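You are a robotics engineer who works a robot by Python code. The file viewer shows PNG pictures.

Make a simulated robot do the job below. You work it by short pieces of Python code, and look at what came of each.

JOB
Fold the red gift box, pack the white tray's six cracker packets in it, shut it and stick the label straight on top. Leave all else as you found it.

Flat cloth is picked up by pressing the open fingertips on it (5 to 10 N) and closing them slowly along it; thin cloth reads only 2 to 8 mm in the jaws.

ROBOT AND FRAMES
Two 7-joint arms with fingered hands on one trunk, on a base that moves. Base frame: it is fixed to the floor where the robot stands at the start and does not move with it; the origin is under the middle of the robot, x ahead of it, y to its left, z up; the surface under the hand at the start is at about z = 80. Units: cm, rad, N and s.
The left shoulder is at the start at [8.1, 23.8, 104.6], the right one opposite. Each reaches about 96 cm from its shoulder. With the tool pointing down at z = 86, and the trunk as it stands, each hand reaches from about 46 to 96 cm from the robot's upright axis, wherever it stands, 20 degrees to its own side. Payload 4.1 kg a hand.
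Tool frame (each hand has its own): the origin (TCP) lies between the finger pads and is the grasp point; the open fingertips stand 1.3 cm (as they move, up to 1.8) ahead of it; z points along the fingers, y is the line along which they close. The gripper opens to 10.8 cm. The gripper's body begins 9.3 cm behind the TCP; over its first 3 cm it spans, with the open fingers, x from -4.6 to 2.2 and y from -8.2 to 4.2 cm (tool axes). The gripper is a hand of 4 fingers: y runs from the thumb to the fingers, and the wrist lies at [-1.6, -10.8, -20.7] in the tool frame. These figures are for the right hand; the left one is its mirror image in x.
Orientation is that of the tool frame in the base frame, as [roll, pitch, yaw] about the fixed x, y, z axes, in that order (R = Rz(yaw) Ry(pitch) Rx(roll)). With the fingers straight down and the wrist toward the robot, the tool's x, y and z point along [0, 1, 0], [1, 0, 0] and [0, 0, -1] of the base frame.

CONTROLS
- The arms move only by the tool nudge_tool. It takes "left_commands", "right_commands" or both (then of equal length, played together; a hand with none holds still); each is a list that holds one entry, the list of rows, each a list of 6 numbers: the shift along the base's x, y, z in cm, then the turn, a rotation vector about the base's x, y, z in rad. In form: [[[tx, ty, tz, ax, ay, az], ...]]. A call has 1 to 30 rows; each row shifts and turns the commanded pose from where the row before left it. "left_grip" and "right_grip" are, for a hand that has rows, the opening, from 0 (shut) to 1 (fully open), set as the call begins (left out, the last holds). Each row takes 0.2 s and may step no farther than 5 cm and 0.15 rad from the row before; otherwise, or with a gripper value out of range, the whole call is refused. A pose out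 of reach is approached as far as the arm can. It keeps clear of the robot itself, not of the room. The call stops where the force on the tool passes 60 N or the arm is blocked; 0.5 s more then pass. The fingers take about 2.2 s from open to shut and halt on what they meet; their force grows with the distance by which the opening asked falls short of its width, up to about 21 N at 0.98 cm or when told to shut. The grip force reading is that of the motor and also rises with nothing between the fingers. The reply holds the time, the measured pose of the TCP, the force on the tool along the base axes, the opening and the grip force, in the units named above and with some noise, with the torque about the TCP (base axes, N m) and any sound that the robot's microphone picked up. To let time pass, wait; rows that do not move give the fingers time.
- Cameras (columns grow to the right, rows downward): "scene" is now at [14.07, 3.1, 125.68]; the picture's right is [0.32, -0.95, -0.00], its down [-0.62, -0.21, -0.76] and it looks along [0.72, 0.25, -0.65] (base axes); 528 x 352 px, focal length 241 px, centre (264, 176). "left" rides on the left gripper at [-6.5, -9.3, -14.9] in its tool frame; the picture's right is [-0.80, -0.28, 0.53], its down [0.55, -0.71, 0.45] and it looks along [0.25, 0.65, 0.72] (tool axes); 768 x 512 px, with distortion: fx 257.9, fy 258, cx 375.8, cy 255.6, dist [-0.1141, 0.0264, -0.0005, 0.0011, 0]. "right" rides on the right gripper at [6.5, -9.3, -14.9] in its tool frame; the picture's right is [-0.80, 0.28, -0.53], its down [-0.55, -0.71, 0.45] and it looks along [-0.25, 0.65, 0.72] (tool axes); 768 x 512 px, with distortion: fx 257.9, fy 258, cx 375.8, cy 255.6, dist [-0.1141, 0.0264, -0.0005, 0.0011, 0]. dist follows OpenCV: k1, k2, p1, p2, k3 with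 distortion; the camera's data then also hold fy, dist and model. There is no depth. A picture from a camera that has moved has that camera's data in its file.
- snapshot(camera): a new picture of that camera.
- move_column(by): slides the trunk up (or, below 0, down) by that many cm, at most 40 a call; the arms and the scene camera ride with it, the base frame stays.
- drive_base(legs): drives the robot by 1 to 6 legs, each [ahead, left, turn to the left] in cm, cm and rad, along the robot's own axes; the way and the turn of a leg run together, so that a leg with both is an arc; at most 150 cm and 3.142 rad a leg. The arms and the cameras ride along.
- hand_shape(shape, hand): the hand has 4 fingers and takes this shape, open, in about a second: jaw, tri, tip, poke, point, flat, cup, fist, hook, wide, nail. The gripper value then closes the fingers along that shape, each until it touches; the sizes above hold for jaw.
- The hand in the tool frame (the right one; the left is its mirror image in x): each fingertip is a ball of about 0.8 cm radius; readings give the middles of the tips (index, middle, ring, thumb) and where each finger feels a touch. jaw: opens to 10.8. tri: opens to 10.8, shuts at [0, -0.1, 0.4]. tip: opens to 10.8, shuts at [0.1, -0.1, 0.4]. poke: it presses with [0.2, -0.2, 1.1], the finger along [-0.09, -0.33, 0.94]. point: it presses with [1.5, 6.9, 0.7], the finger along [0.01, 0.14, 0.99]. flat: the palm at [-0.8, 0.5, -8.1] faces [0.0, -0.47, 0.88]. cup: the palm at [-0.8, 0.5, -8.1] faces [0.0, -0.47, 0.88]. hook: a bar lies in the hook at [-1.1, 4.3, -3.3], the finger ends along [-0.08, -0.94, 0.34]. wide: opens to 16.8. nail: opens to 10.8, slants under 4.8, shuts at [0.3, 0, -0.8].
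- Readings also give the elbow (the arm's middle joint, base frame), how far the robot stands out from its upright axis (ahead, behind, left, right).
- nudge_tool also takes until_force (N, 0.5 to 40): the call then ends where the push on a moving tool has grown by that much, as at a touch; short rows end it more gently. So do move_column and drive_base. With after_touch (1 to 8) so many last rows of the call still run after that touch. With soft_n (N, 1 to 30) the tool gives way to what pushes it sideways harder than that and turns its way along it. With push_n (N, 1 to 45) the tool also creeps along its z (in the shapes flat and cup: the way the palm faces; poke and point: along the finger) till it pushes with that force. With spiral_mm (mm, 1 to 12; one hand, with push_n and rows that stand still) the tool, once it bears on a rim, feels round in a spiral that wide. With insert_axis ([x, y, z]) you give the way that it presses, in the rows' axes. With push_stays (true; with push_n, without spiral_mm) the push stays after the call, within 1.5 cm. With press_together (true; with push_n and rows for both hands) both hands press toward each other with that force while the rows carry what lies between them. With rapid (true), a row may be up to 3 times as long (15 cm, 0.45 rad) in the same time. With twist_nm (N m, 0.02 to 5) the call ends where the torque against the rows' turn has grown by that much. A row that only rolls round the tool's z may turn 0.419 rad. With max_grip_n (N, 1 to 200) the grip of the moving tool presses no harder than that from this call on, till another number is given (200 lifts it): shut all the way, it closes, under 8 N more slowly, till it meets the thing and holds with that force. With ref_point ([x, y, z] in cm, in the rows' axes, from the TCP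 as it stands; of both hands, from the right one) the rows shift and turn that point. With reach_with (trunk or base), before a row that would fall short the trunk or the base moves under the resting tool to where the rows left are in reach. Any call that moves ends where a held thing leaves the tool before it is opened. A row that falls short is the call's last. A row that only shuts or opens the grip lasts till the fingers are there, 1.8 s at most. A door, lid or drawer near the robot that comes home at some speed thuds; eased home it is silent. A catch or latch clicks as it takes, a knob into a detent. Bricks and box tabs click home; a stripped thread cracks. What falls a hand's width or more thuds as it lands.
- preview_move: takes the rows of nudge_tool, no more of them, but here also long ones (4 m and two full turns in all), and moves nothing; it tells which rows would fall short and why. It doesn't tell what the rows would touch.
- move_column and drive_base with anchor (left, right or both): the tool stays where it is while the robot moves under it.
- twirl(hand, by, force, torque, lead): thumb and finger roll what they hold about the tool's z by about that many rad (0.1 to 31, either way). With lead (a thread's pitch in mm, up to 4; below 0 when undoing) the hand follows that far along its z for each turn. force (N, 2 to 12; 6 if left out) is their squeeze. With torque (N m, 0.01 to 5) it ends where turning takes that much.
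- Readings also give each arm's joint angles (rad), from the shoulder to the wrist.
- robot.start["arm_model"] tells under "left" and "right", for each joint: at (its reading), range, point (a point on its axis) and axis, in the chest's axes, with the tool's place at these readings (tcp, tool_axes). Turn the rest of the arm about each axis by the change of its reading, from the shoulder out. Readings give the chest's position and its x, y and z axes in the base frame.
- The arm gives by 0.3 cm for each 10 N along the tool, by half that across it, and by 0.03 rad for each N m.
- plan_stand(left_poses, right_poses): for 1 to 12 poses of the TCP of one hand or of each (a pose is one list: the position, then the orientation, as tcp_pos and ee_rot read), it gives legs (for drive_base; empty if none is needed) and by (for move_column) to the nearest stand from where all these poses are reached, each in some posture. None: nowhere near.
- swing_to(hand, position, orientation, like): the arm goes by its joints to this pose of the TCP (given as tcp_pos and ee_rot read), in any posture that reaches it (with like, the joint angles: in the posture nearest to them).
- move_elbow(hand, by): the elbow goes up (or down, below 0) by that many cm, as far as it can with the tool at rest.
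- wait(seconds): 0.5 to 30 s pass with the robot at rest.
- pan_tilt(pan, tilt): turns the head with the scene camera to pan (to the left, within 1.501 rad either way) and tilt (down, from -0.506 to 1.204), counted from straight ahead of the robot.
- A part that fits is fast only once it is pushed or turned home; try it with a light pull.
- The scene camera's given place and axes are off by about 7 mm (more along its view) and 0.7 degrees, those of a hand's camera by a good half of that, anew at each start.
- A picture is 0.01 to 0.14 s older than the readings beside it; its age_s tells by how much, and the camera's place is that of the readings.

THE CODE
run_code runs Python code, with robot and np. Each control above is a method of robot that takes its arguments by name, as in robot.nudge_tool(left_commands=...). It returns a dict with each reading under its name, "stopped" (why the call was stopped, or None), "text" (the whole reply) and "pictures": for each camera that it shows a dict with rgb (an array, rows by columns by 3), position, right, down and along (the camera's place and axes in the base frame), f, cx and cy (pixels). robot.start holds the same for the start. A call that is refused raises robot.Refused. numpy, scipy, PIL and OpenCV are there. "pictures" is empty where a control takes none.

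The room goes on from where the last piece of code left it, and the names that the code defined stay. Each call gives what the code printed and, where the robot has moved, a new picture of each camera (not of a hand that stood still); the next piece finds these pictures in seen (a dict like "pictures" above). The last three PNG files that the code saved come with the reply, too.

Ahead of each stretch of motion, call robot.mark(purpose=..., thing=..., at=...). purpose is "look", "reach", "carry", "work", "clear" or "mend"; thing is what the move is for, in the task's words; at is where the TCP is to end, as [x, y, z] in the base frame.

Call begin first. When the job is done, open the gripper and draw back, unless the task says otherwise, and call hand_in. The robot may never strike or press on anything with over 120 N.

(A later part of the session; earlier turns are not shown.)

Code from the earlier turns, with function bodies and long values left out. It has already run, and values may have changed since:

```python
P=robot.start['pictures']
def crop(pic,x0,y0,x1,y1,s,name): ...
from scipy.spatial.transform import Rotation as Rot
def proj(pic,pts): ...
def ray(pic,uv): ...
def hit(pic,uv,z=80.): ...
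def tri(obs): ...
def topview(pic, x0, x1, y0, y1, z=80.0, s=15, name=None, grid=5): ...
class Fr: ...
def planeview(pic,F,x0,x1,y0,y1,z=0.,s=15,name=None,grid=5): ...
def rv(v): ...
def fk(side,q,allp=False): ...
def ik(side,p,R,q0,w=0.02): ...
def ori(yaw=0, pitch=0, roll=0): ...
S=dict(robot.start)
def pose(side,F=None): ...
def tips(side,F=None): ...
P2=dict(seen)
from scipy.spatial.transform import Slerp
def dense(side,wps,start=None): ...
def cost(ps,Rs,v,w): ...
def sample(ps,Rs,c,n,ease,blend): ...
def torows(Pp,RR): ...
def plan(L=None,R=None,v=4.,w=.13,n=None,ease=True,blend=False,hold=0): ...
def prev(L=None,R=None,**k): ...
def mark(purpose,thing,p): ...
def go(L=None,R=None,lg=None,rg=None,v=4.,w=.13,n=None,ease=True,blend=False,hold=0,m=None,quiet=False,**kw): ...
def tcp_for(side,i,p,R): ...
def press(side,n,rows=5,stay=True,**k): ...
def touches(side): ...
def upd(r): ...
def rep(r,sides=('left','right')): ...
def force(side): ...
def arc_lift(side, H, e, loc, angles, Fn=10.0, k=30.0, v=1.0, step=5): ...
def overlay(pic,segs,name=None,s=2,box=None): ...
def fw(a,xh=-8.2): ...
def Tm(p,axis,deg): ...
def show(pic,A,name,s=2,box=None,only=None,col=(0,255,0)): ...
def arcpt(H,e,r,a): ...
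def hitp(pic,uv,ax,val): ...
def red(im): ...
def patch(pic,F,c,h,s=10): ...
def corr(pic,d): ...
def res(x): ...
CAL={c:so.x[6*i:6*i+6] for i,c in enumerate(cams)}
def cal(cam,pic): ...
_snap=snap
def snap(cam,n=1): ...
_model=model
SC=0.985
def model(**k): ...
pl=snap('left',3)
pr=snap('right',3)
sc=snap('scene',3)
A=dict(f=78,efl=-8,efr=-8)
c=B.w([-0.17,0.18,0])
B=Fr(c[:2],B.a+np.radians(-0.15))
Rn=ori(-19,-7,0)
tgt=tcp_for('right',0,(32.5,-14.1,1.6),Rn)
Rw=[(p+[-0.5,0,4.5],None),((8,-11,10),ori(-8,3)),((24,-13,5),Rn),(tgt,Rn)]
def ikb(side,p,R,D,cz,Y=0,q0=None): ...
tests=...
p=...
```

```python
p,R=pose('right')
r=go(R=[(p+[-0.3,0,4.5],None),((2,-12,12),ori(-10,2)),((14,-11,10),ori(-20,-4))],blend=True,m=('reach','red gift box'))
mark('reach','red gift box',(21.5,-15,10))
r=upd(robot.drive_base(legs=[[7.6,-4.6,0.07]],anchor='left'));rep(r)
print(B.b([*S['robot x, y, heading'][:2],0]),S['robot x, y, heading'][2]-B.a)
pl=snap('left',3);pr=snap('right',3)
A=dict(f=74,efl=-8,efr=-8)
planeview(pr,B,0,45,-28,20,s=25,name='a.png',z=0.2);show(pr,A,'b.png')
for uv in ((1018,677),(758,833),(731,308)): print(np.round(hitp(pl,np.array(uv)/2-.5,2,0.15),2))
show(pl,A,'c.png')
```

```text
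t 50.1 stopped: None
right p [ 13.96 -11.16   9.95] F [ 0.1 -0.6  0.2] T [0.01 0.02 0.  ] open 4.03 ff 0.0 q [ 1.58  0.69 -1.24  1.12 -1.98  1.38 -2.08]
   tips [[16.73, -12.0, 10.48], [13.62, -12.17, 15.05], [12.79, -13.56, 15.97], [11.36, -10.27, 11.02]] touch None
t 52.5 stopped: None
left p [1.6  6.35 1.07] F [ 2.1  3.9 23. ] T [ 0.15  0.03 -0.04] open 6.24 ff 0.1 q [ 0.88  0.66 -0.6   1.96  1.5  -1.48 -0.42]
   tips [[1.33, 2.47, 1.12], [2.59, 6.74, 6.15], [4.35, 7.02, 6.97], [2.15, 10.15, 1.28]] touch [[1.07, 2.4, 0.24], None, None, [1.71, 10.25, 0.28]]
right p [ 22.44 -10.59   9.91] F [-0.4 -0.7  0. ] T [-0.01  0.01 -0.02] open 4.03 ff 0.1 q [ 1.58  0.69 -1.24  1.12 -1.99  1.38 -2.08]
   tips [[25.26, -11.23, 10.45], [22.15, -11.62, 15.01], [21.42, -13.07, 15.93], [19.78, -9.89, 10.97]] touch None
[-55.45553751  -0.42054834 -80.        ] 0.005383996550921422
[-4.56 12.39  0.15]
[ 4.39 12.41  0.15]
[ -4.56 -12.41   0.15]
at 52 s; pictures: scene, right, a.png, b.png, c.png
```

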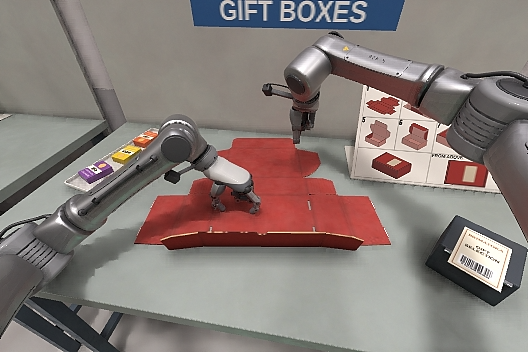

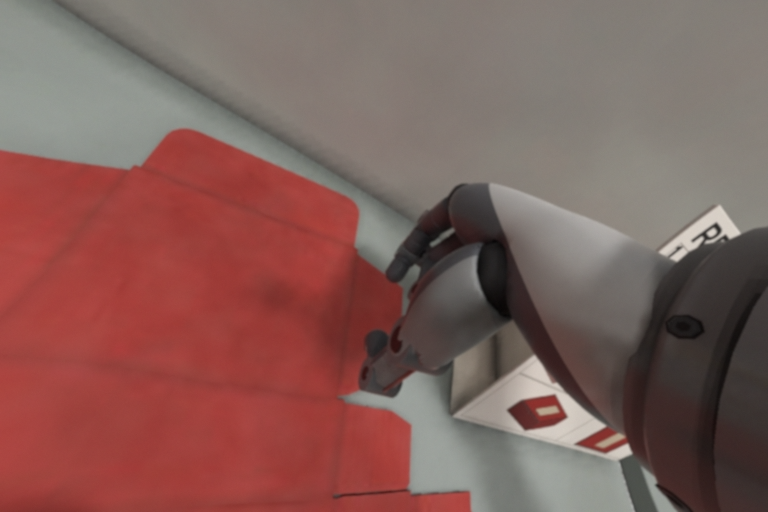

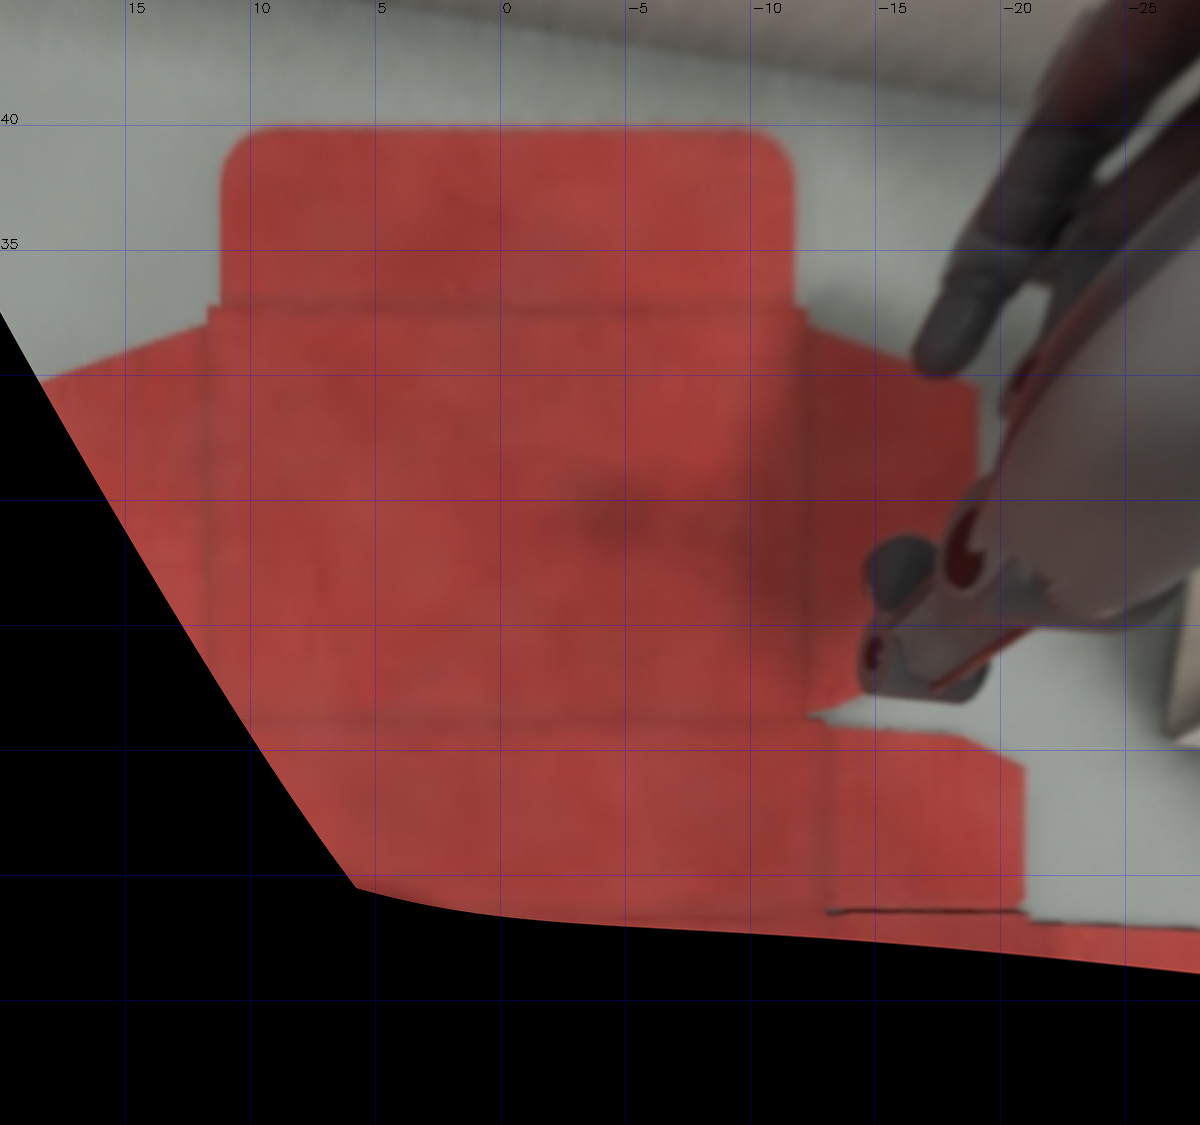

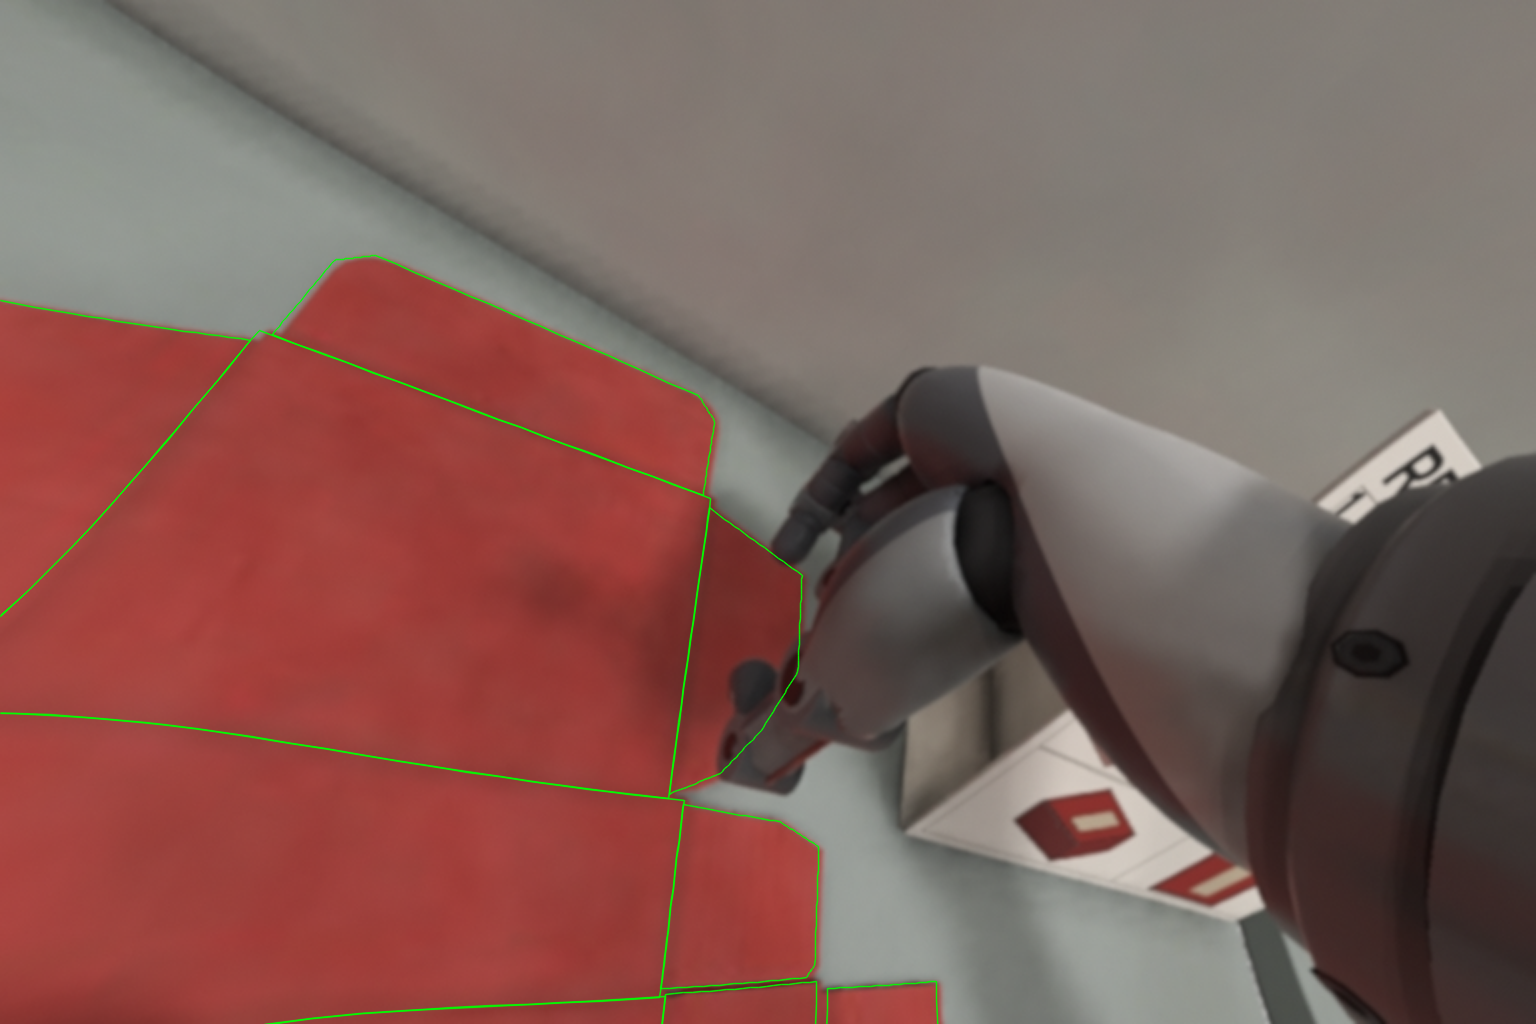

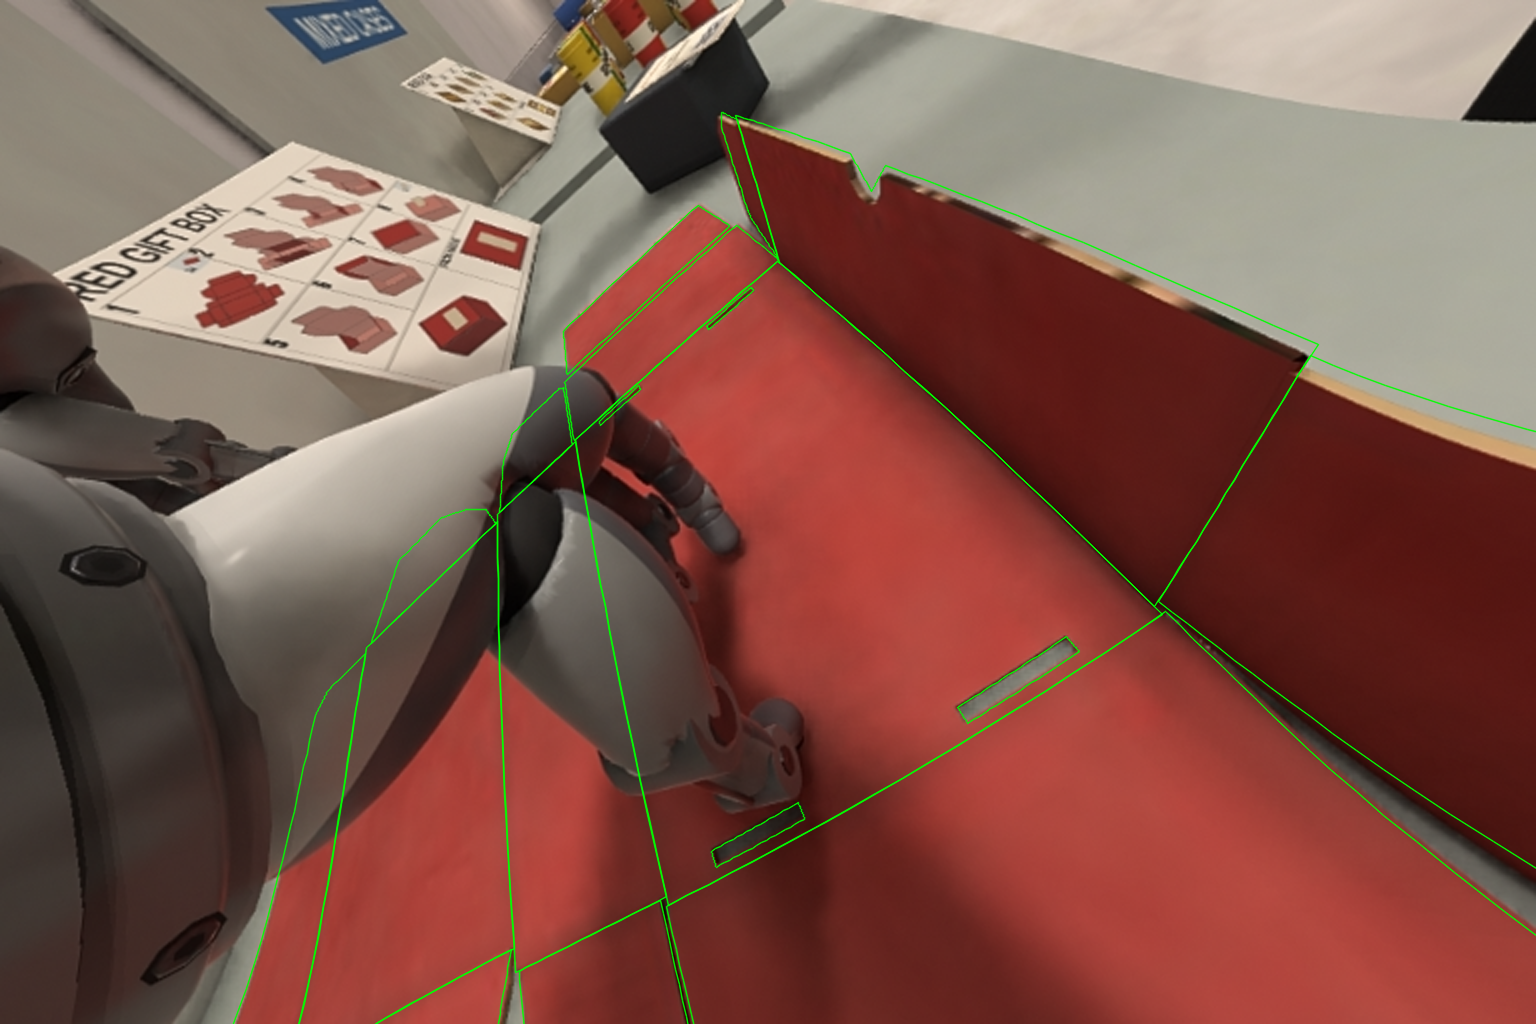

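```python
Rn=ori(-19,-6,0);nrm=np.array([0.946,-0.325,0])
e0=np.array([30.92,-15.3,0])
b0=e0+1.15*nrm
Rw=[(tcp_for('right',0,b0+[0,0,3],Rn),Rn),(tcp_for('right',0,b0+[0,0,1.3],Rn),Rn)]
r=go(R=Rw,v=3,blend=True,m=('reach','red gift box'))
p,R=pose('right')
r=go(R=[(p+[0,0,-0.9],None)],v=0.15,ease=False,until_force=2.0)
if r['stopped']:
    p,R=pose('right')
    r=go(R=[(p-1.4*nrm,None)],v=0.15,ease=False,until_force=4.5,m=('work','red gift box'))
    print(S['right_fingertips'],S.get('right_touch'))
```

```text
t 54.1 stopped: None
right p [ 29.11 -14.73   0.96] F [ 0.4  0.7 -0.4] T [-0.03  0.03 -0.01] open 4.03 ff 0.1 q [ 1.48  0.54 -1.25  0.7  -1.99  1.19 -2.29]
   tips [[31.91, -15.52, 1.39], [28.94, -15.78, 6.06], [28.17, -17.19, 6.99], [26.53, -13.88, 2.12]] touch None
t 55.8 stopped: stopped in row 6 (right hand): the force on the tool changed by as much as was asked; the commanded pose now lies on the row's line, as far along as the tool got
right p [ 29.16 -14.78   0.51] F [-0.  -0.1  0.6] T [-0.03 -0.02  0.04] open 4.03 ff 0.1 q [ 1.47  0.54 -1.25  0.7  -2.    1.18 -2.28]
   tips [[31.81, -15.62, 1.02], [28.98, -15.83, 5.61], [28.2, -17.24, 6.54], [26.58, -13.94, 1.66]] touch [[31.67, -15.23, 0.17], None, None, None]
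t 58.1 stopped: stopped in row 9 (right hand): the force on the tool changed by as much as was asked; the commanded pose now lies on the row's line, as far along as the tool got
right p [ 28.34 -14.51   0.58] F [ 3.  -1.4  1.5] T [-0.01 -0.03  0.  ] open 4.11 ff 0.2 q [ 1.47  0.56 -1.26  0.76 -2.    1.2  -2.24]
   tips [[31.18, -15.45, 0.96], [28.16, -15.55, 5.69], [27.38, -16.96, 6.62], [25.76, -13.66, 1.73]] touch [[30.77, -15.54, 0.42], None, None, None]
[[0.05, 2.93, -0.69], [-1.07, -0.36, -5.09], [-2.66, -0.73, -5.98], [-0.05, -2.82, -0.86]] [[-0.17, 2.64, -0.12], None, None, None]
at 58 s; pictures: scene, right
```

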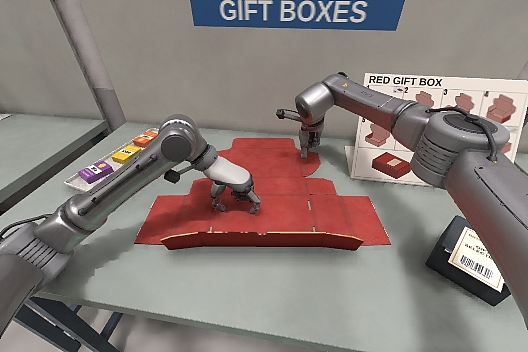

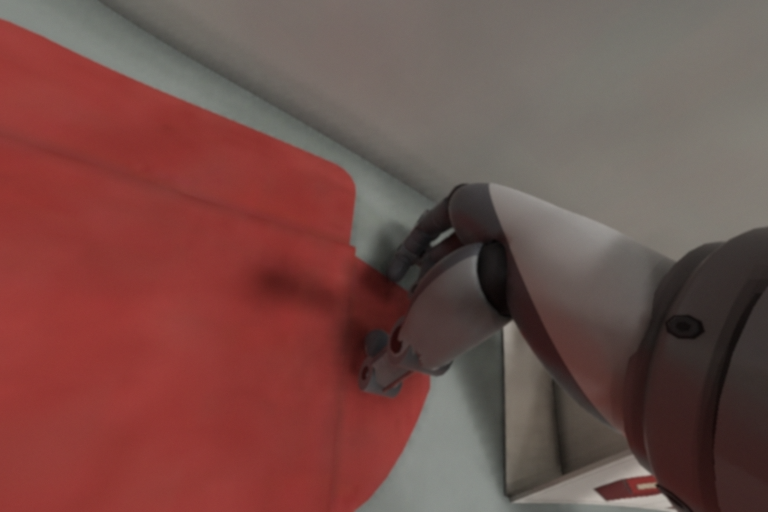

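```python
p,R=pose('right')
nail=tips('right')[0]+[-0.14,0.39,-0.85];loc=R.T@(nail-p)
Rn=ori(-19,-19,0)
Rw=[(nail-0.12*nrm+[0,0,-0.03]-Rn@loc,Rn)]
prev(R=Rw,w=0.06)
r=go(R=Rw,w=0.06,hold=2,m=('work','red gift box'))
print(S['right_fingertips'],S.get('right_touch'))
```

```text
5 rows: every row is in reach
right fingertips at the last pose, as now bent (base frame): [[110.0, 11.4, 80.6], [108.3, 10.4, 85.9], [108.2, 8.7, 86.8], [104.7, 11.5, 82.7]]
t 59.7 stopped: None
right p [ 28.71 -14.55   0.95] F [ 4.3 -4.6  1. ] T [-0.   -0.04 -0.03] open 4.06 ff 0.0 q [ 1.52  0.36 -1.15  0.22 -1.84  1.29 -2.64]
   tips [[31.53, -15.45, 0.78], [29.6, -15.99, 5.88], [29.02, -17.47, 6.85], [26.41, -13.87, 2.84]] touch [[30.8, -15.66, 0.2], None, None, None]
[[0.08, 2.85, -0.8], [-1.07, -0.36, -5.09], [-2.66, -0.73, -5.98], [-0.12, -2.88, -1.01]] [[-0.36, 2.45, -0.05], None, None, None]
at 60 s; pictures: scene, right
```

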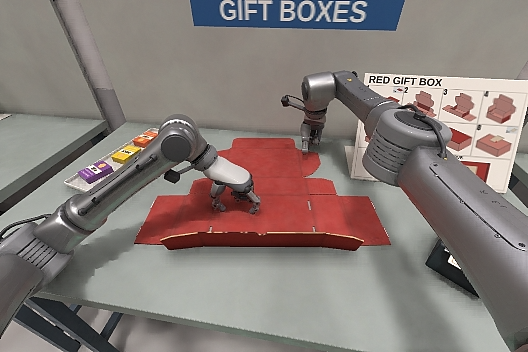

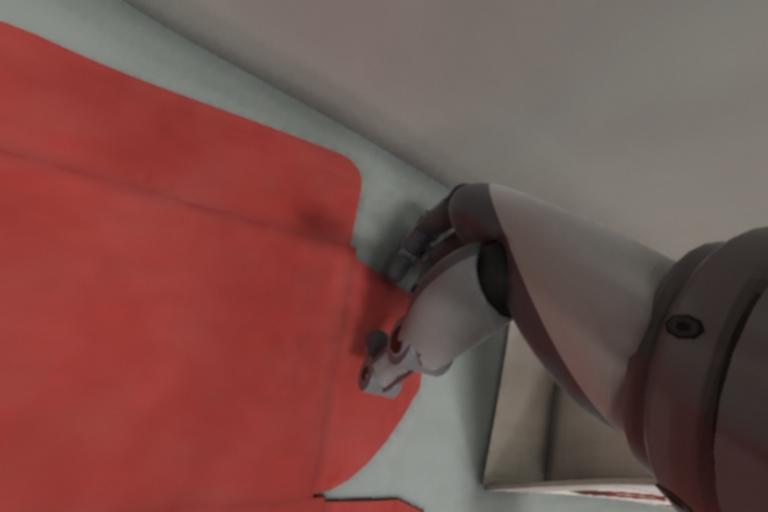

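```python
def arc_lift(side,H,e,loc,steps,Fn=5.,k=25.,v=1.0,Nmin=1.5,step=4,lat_k=0):
    # steps: (angle, extra change of radius, orientation or None)
    H=np.array(H,float);e=np.array(e,float);z=np.array([0,0,1.]);ax=np.cross(z,e)
    for a1,drf,R1 in steps:
        p,R=pose(side);n=p+R@loc;d=n-H;u,h=d@e,d@z;lat=d-u*e-h*z
        a0=np.arctan2(h,u);r0=np.hypot(u,h)
        rad=np.cos(a0)*e+np.sin(a0)*z;tan=-np.sin(a0)*e+np.cos(a0)*z
        F=force(side);N=F@rad
        print('angle %.1f r %.2f N %.1f Ft %.1f lat %.1f'%(np.degrees(a0),r0,N,-F@tan,F@ax),touches(side))
        if N<Nmin and not any(touches(side) or []): print('lost the edge');return False
        dr=np.clip((N-Fn)/k,-.25,.15)
        m=max(2,int(abs(a1-np.degrees(a0))/step));R1=R if R1 is None else R1
        sl=Slerp([0,1],Rot.from_matrix([R,R1]));wp=[]
        for i,a in enumerate(np.linspace(a0,np.radians(a1),m+1)[1:]):
            f=(i+1)/m;Ri=sl(f).as_matrix()
            wp.append((H+lat+(r0+dr*min(1,2*f)+drf*f)*(np.cos(a)*e+np.sin(a)*z)-Ri@loc,Ri))
        r=go(**{side[0].upper():wp},v=v,quiet=True,hold=2,m=('work','red gift box',side))
        if r['stopped']: rep(r,(side,));return False
    rep(r,(side,));return True
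loc=np.array([-0.36,2.45,-0.05])
Hb=(8.37,0,0.2)
ok=arc_lift('right',Hb,(1,0,0),loc,[(6,-0.05,None)],Fn=6,v=0.6)
```

```text
angle 0.0 r 22.43 N 4.3 Ft -1.0 lat -4.6 [[30.8, -15.66, 0.2], None, None, None]
t 61.4 stopped: None
right p [ 28.3  -14.8    3.33] F [ 7.6 -2.8 -0.5] T [ 0.   -0.03  0.02] open 4.06 ff 0.1 q [ 1.54  0.41 -1.16  0.31 -1.84  1.32 -2.6 ]
   tips [[30.98, -15.66, 3.07], [29.18, -16.27, 8.25], [28.6, -17.76, 9.21], [25.99, -14.14, 5.22]] touch [[30.43, -16.0, 2.55], None, None, None]
at 61 s; pictures: scene, right
```

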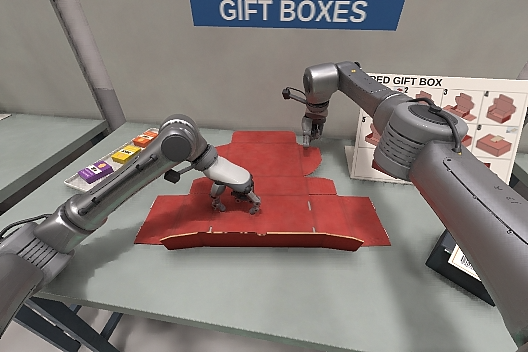

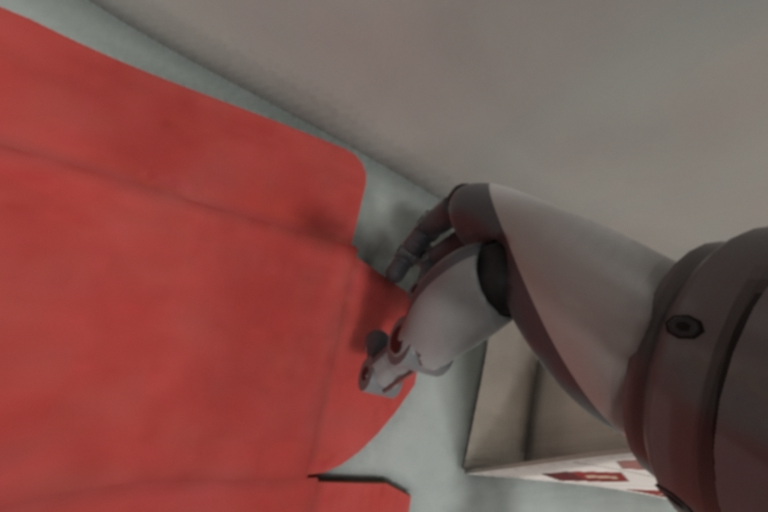

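```python
ok=arc_lift('right',Hb,(1,0,0),loc,[(18,-0.08,ori(-19,-17)),(33,-0.15,ori(-19,-13)),(52,0.0,ori(-19,-8)),(72,0,ori(-19,-3))],Fn=5,v=1.6,k=30)
pr=snap('right',2);sc=snap('scene',2)
A=dict(f=75,efl=-8,efr=-8,b=64,lid=10)
show(pr,A,'a.png');show(sc,A,'b.png',s=3)
```

```text
angle 6.2 r 22.14 N 7.5 Ft 1.3 lat -2.8 [[30.43, -16.0, 2.55], None, None, None]
angle 18.0 r 22.12 N 6.6 Ft 1.0 lat -2.7 [[29.74, -15.25, 6.86], None, None, None]
angle 32.7 r 21.84 N -0.1 Ft 0.2 lat -0.4 None
lost the edge
at 64 s; pictures: scene, right, a.png, b.png
```

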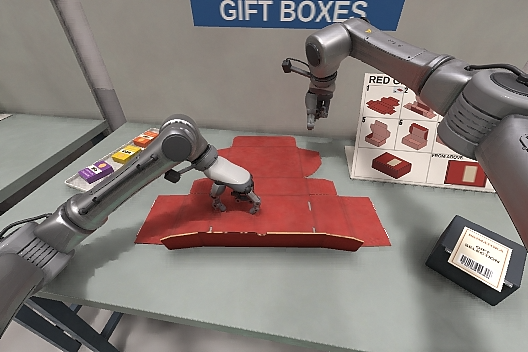

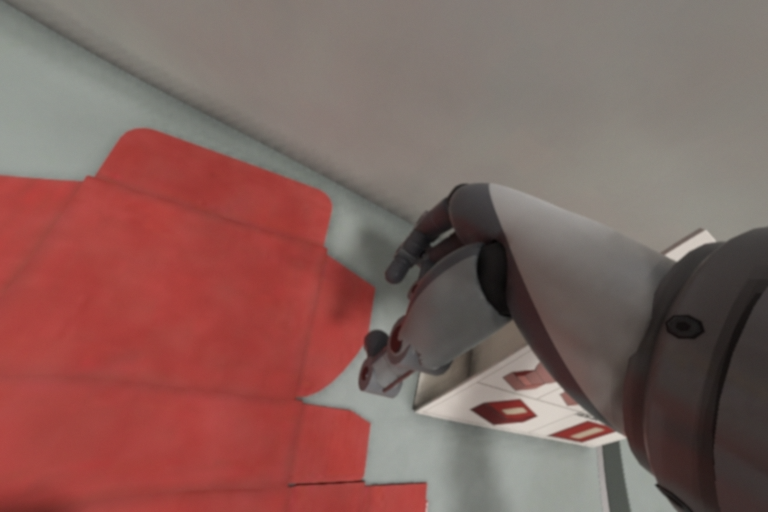

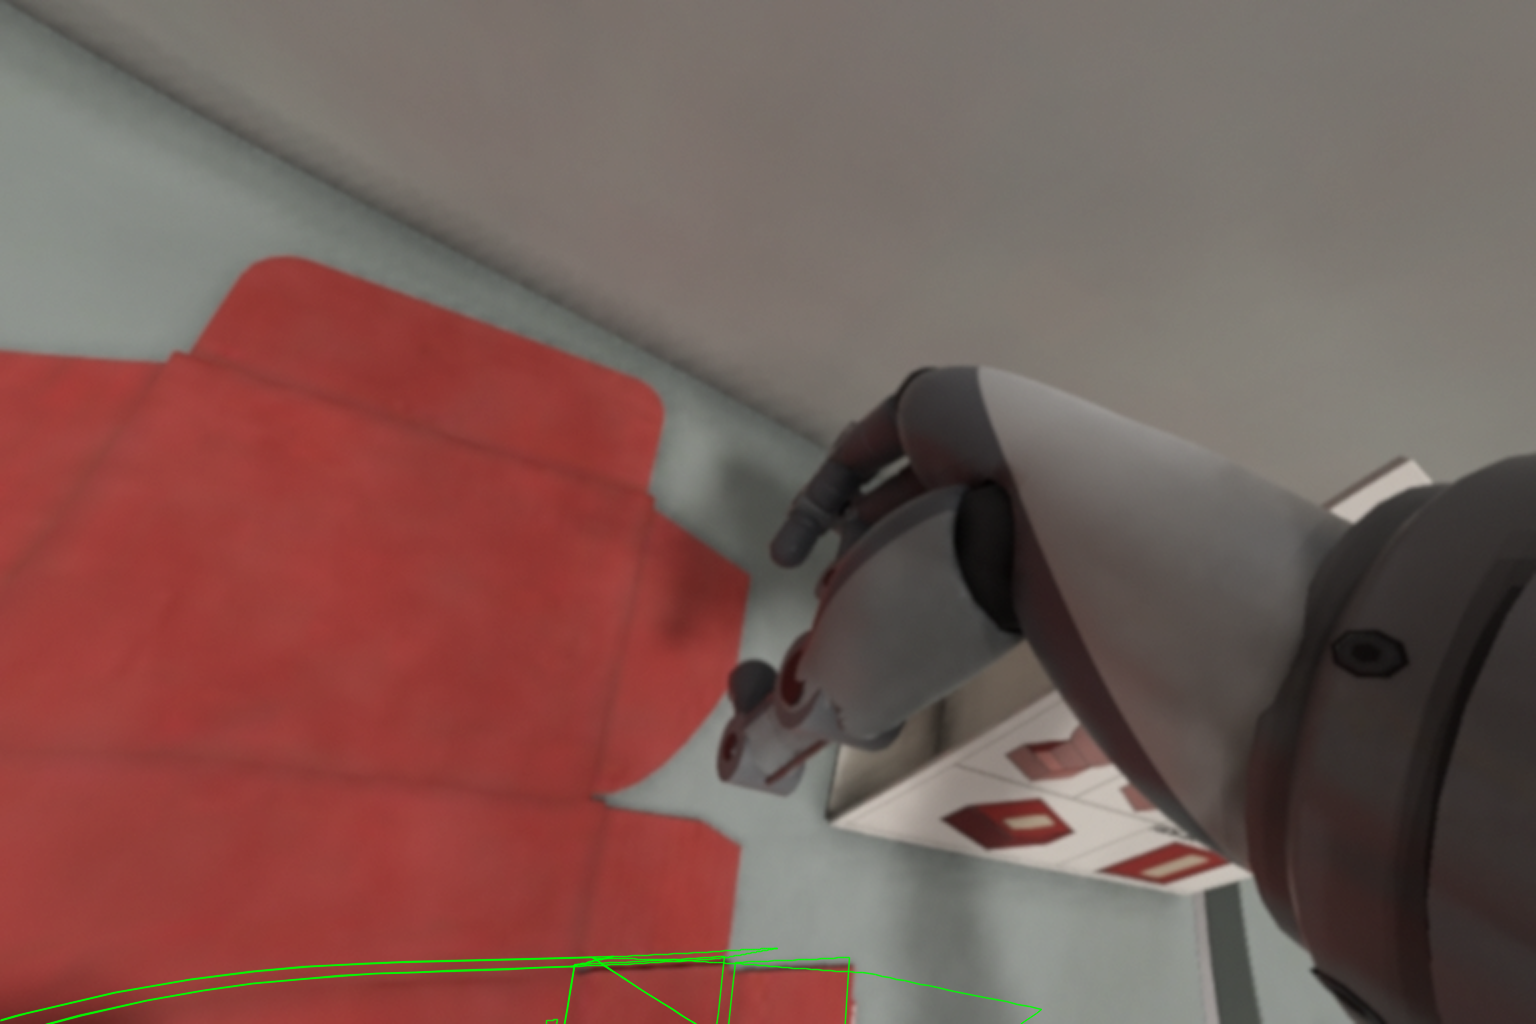

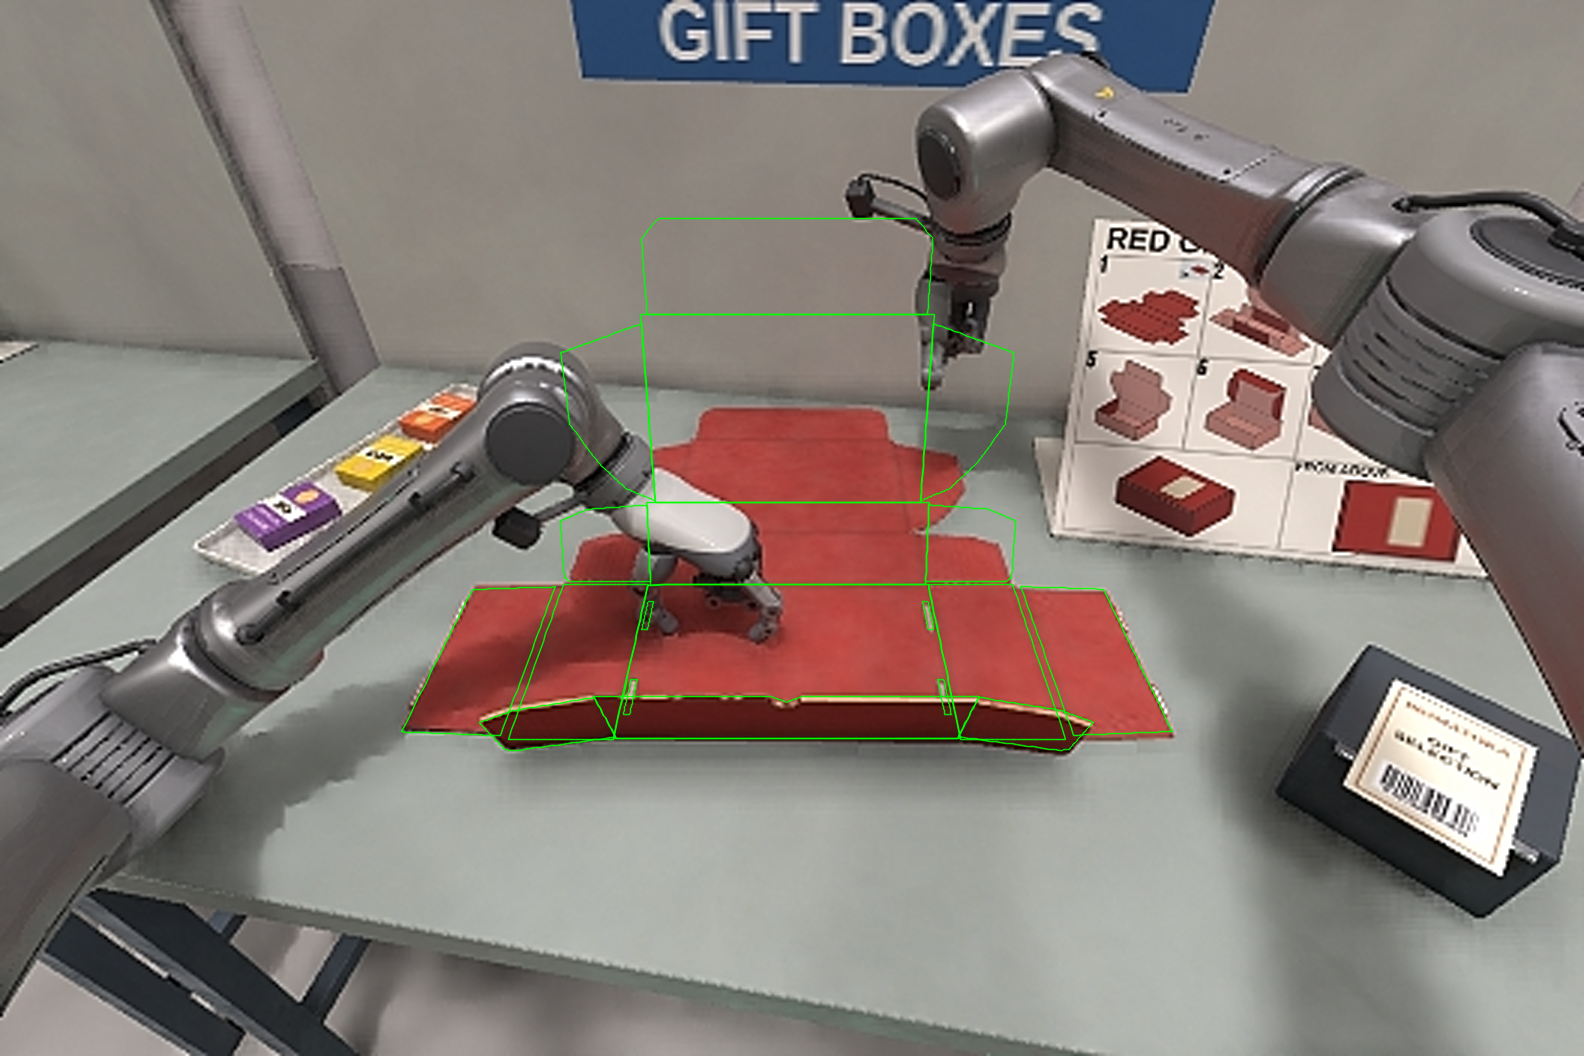

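```python
A=dict(f=75,efl=-8,efr=-8,b=0,lid=0)
show(pr,A,'a.png');show(sc,A,'b.png',s=6,box=(180,110,380,220))
rep(r)
```

```text
t 59.7 stopped: None
left p [1.49 6.41 1.16] F [-1.1  2.9 21.6] T [ 0.13  0.08 -0.16] open 6.24 ff 0.1 q [ 0.89  0.66 -0.61  1.96  1.51 -1.49 -0.43]
   tips [[1.21, 2.45, 1.26], [2.5, 6.78, 6.24], [4.26, 7.04, 7.05], [2.07, 10.03, 1.3]] touch [[0.88, 2.41, 0.35], None, None, [1.71, 10.3, 0.38]]
right p [ 24.58 -14.51  12.51] F [-0.  -0.4 -0.2] T [ 0.01  0.02 -0.02] open 3.88 ff 0.1 q [ 1.6   0.66 -1.19  0.83 -1.85  1.44 -2.32]
   tips [[27.27, -15.27, 12.67], [24.97, -15.79, 17.55], [24.32, -17.25, 18.49], [22.09, -13.82, 14.13]] touch None
at 64 s; pictures: a.png, b.png
```

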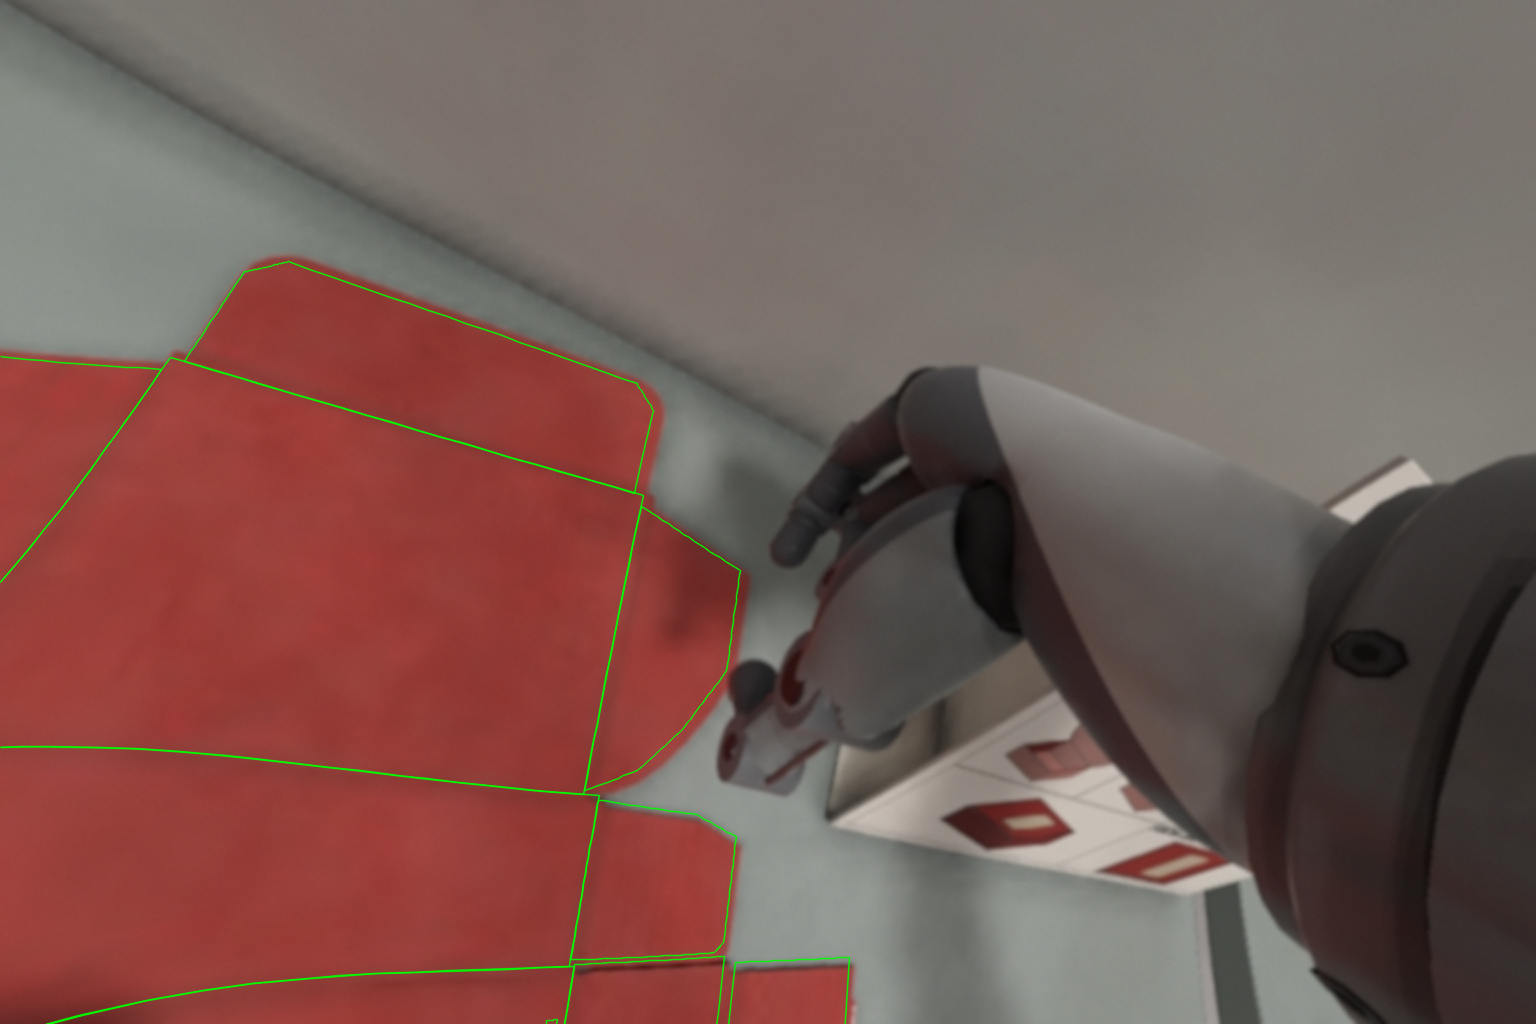

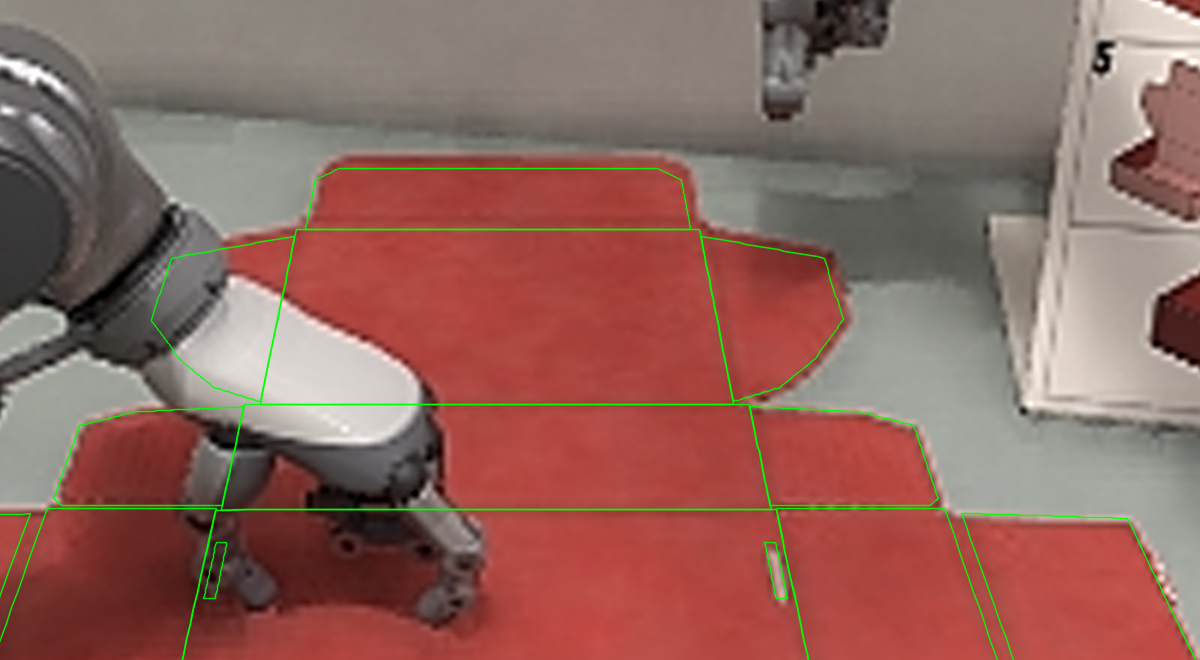

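```python
c=B.w([0,-0.15,0]);B=Fr(c[:2],B.a)
s0=cal('scene',P['scene']);s2=cal('scene',P2['scene']);r0_=cal('right',P['right']);s3=sc
TL=tri([(s2,(350,64)),(r0_,(452.5,62)),(pr,(703,229)),(s3,(365,73))])
BL=tri([(s2,(341,159)),(r0_,(369,191)),(pr,(416,412)),(s3,(352,177.5))])
TR=tri([(s0,(509.5,51)),(r0_,(574,182))])
BR=tri([(s0,(483,146)),(s2,(476,166)),(pr,(595,447))])
for n,t in zip(('TL','BL','TR','BR'),(TL,BL,TR,BR)): print(n,np.round(B.b(t[0]),1),t[1])
crop(s3,415,205,528,315,9,'a.png');crop(pl,290,0,400,110,9,'b.png')
```

```text
TL [ 30.1 -28.8  26.4] [array([ 0.1, -0.7]), array([-0.5,  0.4]), array([-1.6,  0.9]), array([0.1, 0.1])]
BL [ 15.3 -26.7   0.6] [array([ 0.7, -0.1]), array([-0.,  0.]), array([-0.7, -0.1]), array([-0.6, -0.1])]
TR [ 24.1 -70.9  26.4] [array([ 0.1, -0.5]), array([-0.4,  0.4])]
BR [  8.7 -68.1   0.6] [array([ 0.8, -0.4]), array([-0.2, -0.3]), array([-1.7, -0.1])]
at 64 s; pictures: a.png, b.png
```

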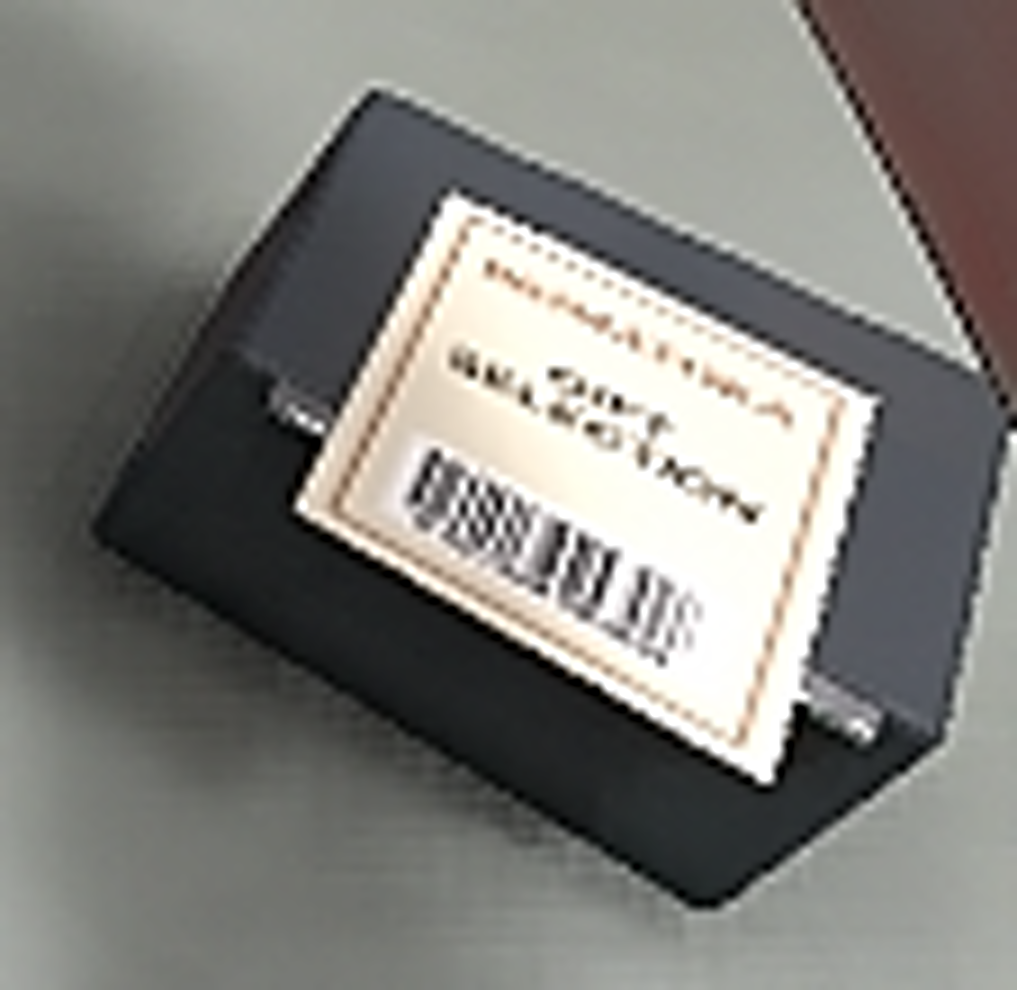

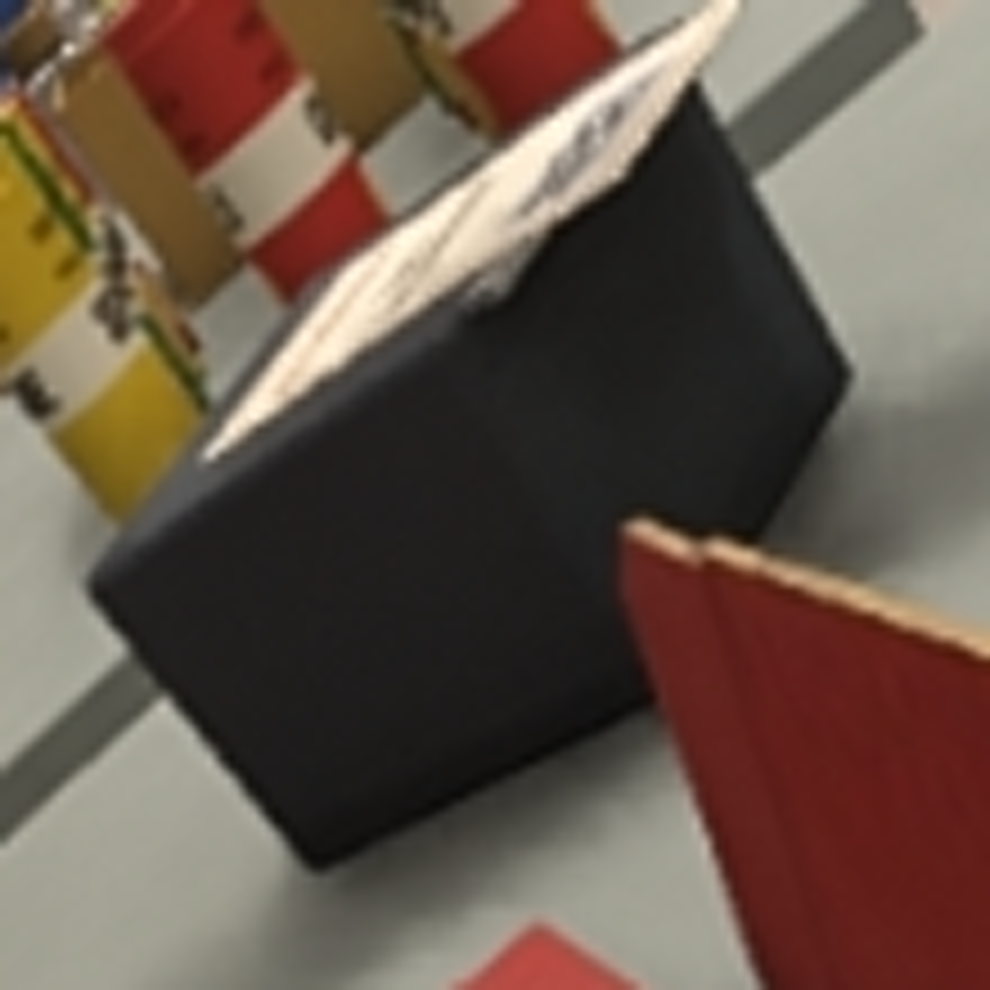

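```python
def cp(u,v,x0,y0,s): return (x0+(u+.5)/s-.5,y0+(v+.5)/s-.5)
L3=[cp(u,v,415,205,9) for u,v in ((450,190),(882,400),(772,788),(293,510))]
L2=[cp(u,v,400,170,9) for u,v in ((372,188),(722,330),(640,620),(250,435))]
L0=[cp(u,v,340,30,6) for u,v in ((594,767),(794,848),(700,980),(484,883))]
LAB=[]
for i in range(4):
    o=[(s3,L3[i]),(s2,L2[i]),(s0,L0[i])]
    if i==0:o.append((pl,cp(203,462,290,0,9)))
    if i==3:o.append((pl,cp(625,180,290,0,9)))
    t=tri(o);LAB.append(t[0]);print(np.round(B.b(t[0]),2),t[1])
for a,b_ in (((375,85),(85,585)),((90,535),(500,775)),((705,912),(850,375)),((232,348),(450,330))):
    t=tri([(s3,cp(*a,415,205,9)),(pl,cp(*b_,290,0,9))]);print('stand',np.round(B.b(t[0]),1),t[1])
Rn=ori(68,7,0)
b0=np.array([11.5,-20.8-1.15,0])
Rw=[((15,-18,9),ori(25,0)),(tcp_for('right',3,b0+[0,0,3.5],Rn),Rn),(tcp_for('right',3,b0+[0,0,1.3],Rn),Rn)]
prev(R=Rw,blend=True)
```

```text
[ -8.77 -41.45   7.5 ] [array([-0.2,  0.1]), array([-0.2,  0.2]), array([0.1, 0.4]), array([-1.1, -0.4])]
[-14.49 -46.57   7.79] [array([-0.1, -0. ]), array([ 0.2, -0.1]), array([-0.1,  0.1])]
[-22.29 -38.62   7.44] [array([ 0.3, -0.2]), array([ 0.3, -0. ]), array([-0.4,  0.1])]
[-16.72 -33.24   7.32] [array([-0.3,  0.1]), array([-0.2,  0.6]), array([ 0.2, -0. ]), array([-0.9, -0.3])]
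stand [ -5.5 -42.    7.2] [array([-0. ,  0.5]), array([-0.6, -0.1])]
stand [-10.7 -35.9  -0.6] [array([ 1. , -7.3]), array([8.7, 0.6])]
stand [-21.3 -42.6  -0.1] [array([ 0. , -0.1]), array([0.1, 0. ])]
stand [-13.  -34.2   7.3] [array([-0.1,  0.7]), array([-0.9, -0.2])]
14 rows: right hand would fall short: row 9, 10, 11, 12, 13 (row 9: joint 7 at its end (1 is at the shoulder); short by 1.1 cm and 0.122 rad; another posture of the arm reaches the last pose; with reach_with the robot looks for a place from which the rows are in reach)
right fingertips at the last pose, as now bent (base frame): [[93.3, 5.0, 81.8], [94.0, 1.3, 85.7], [95.7, 0.8, 86.6], [92.9, -0.5, 81.3]]
at 64 s; pictures: scene
```

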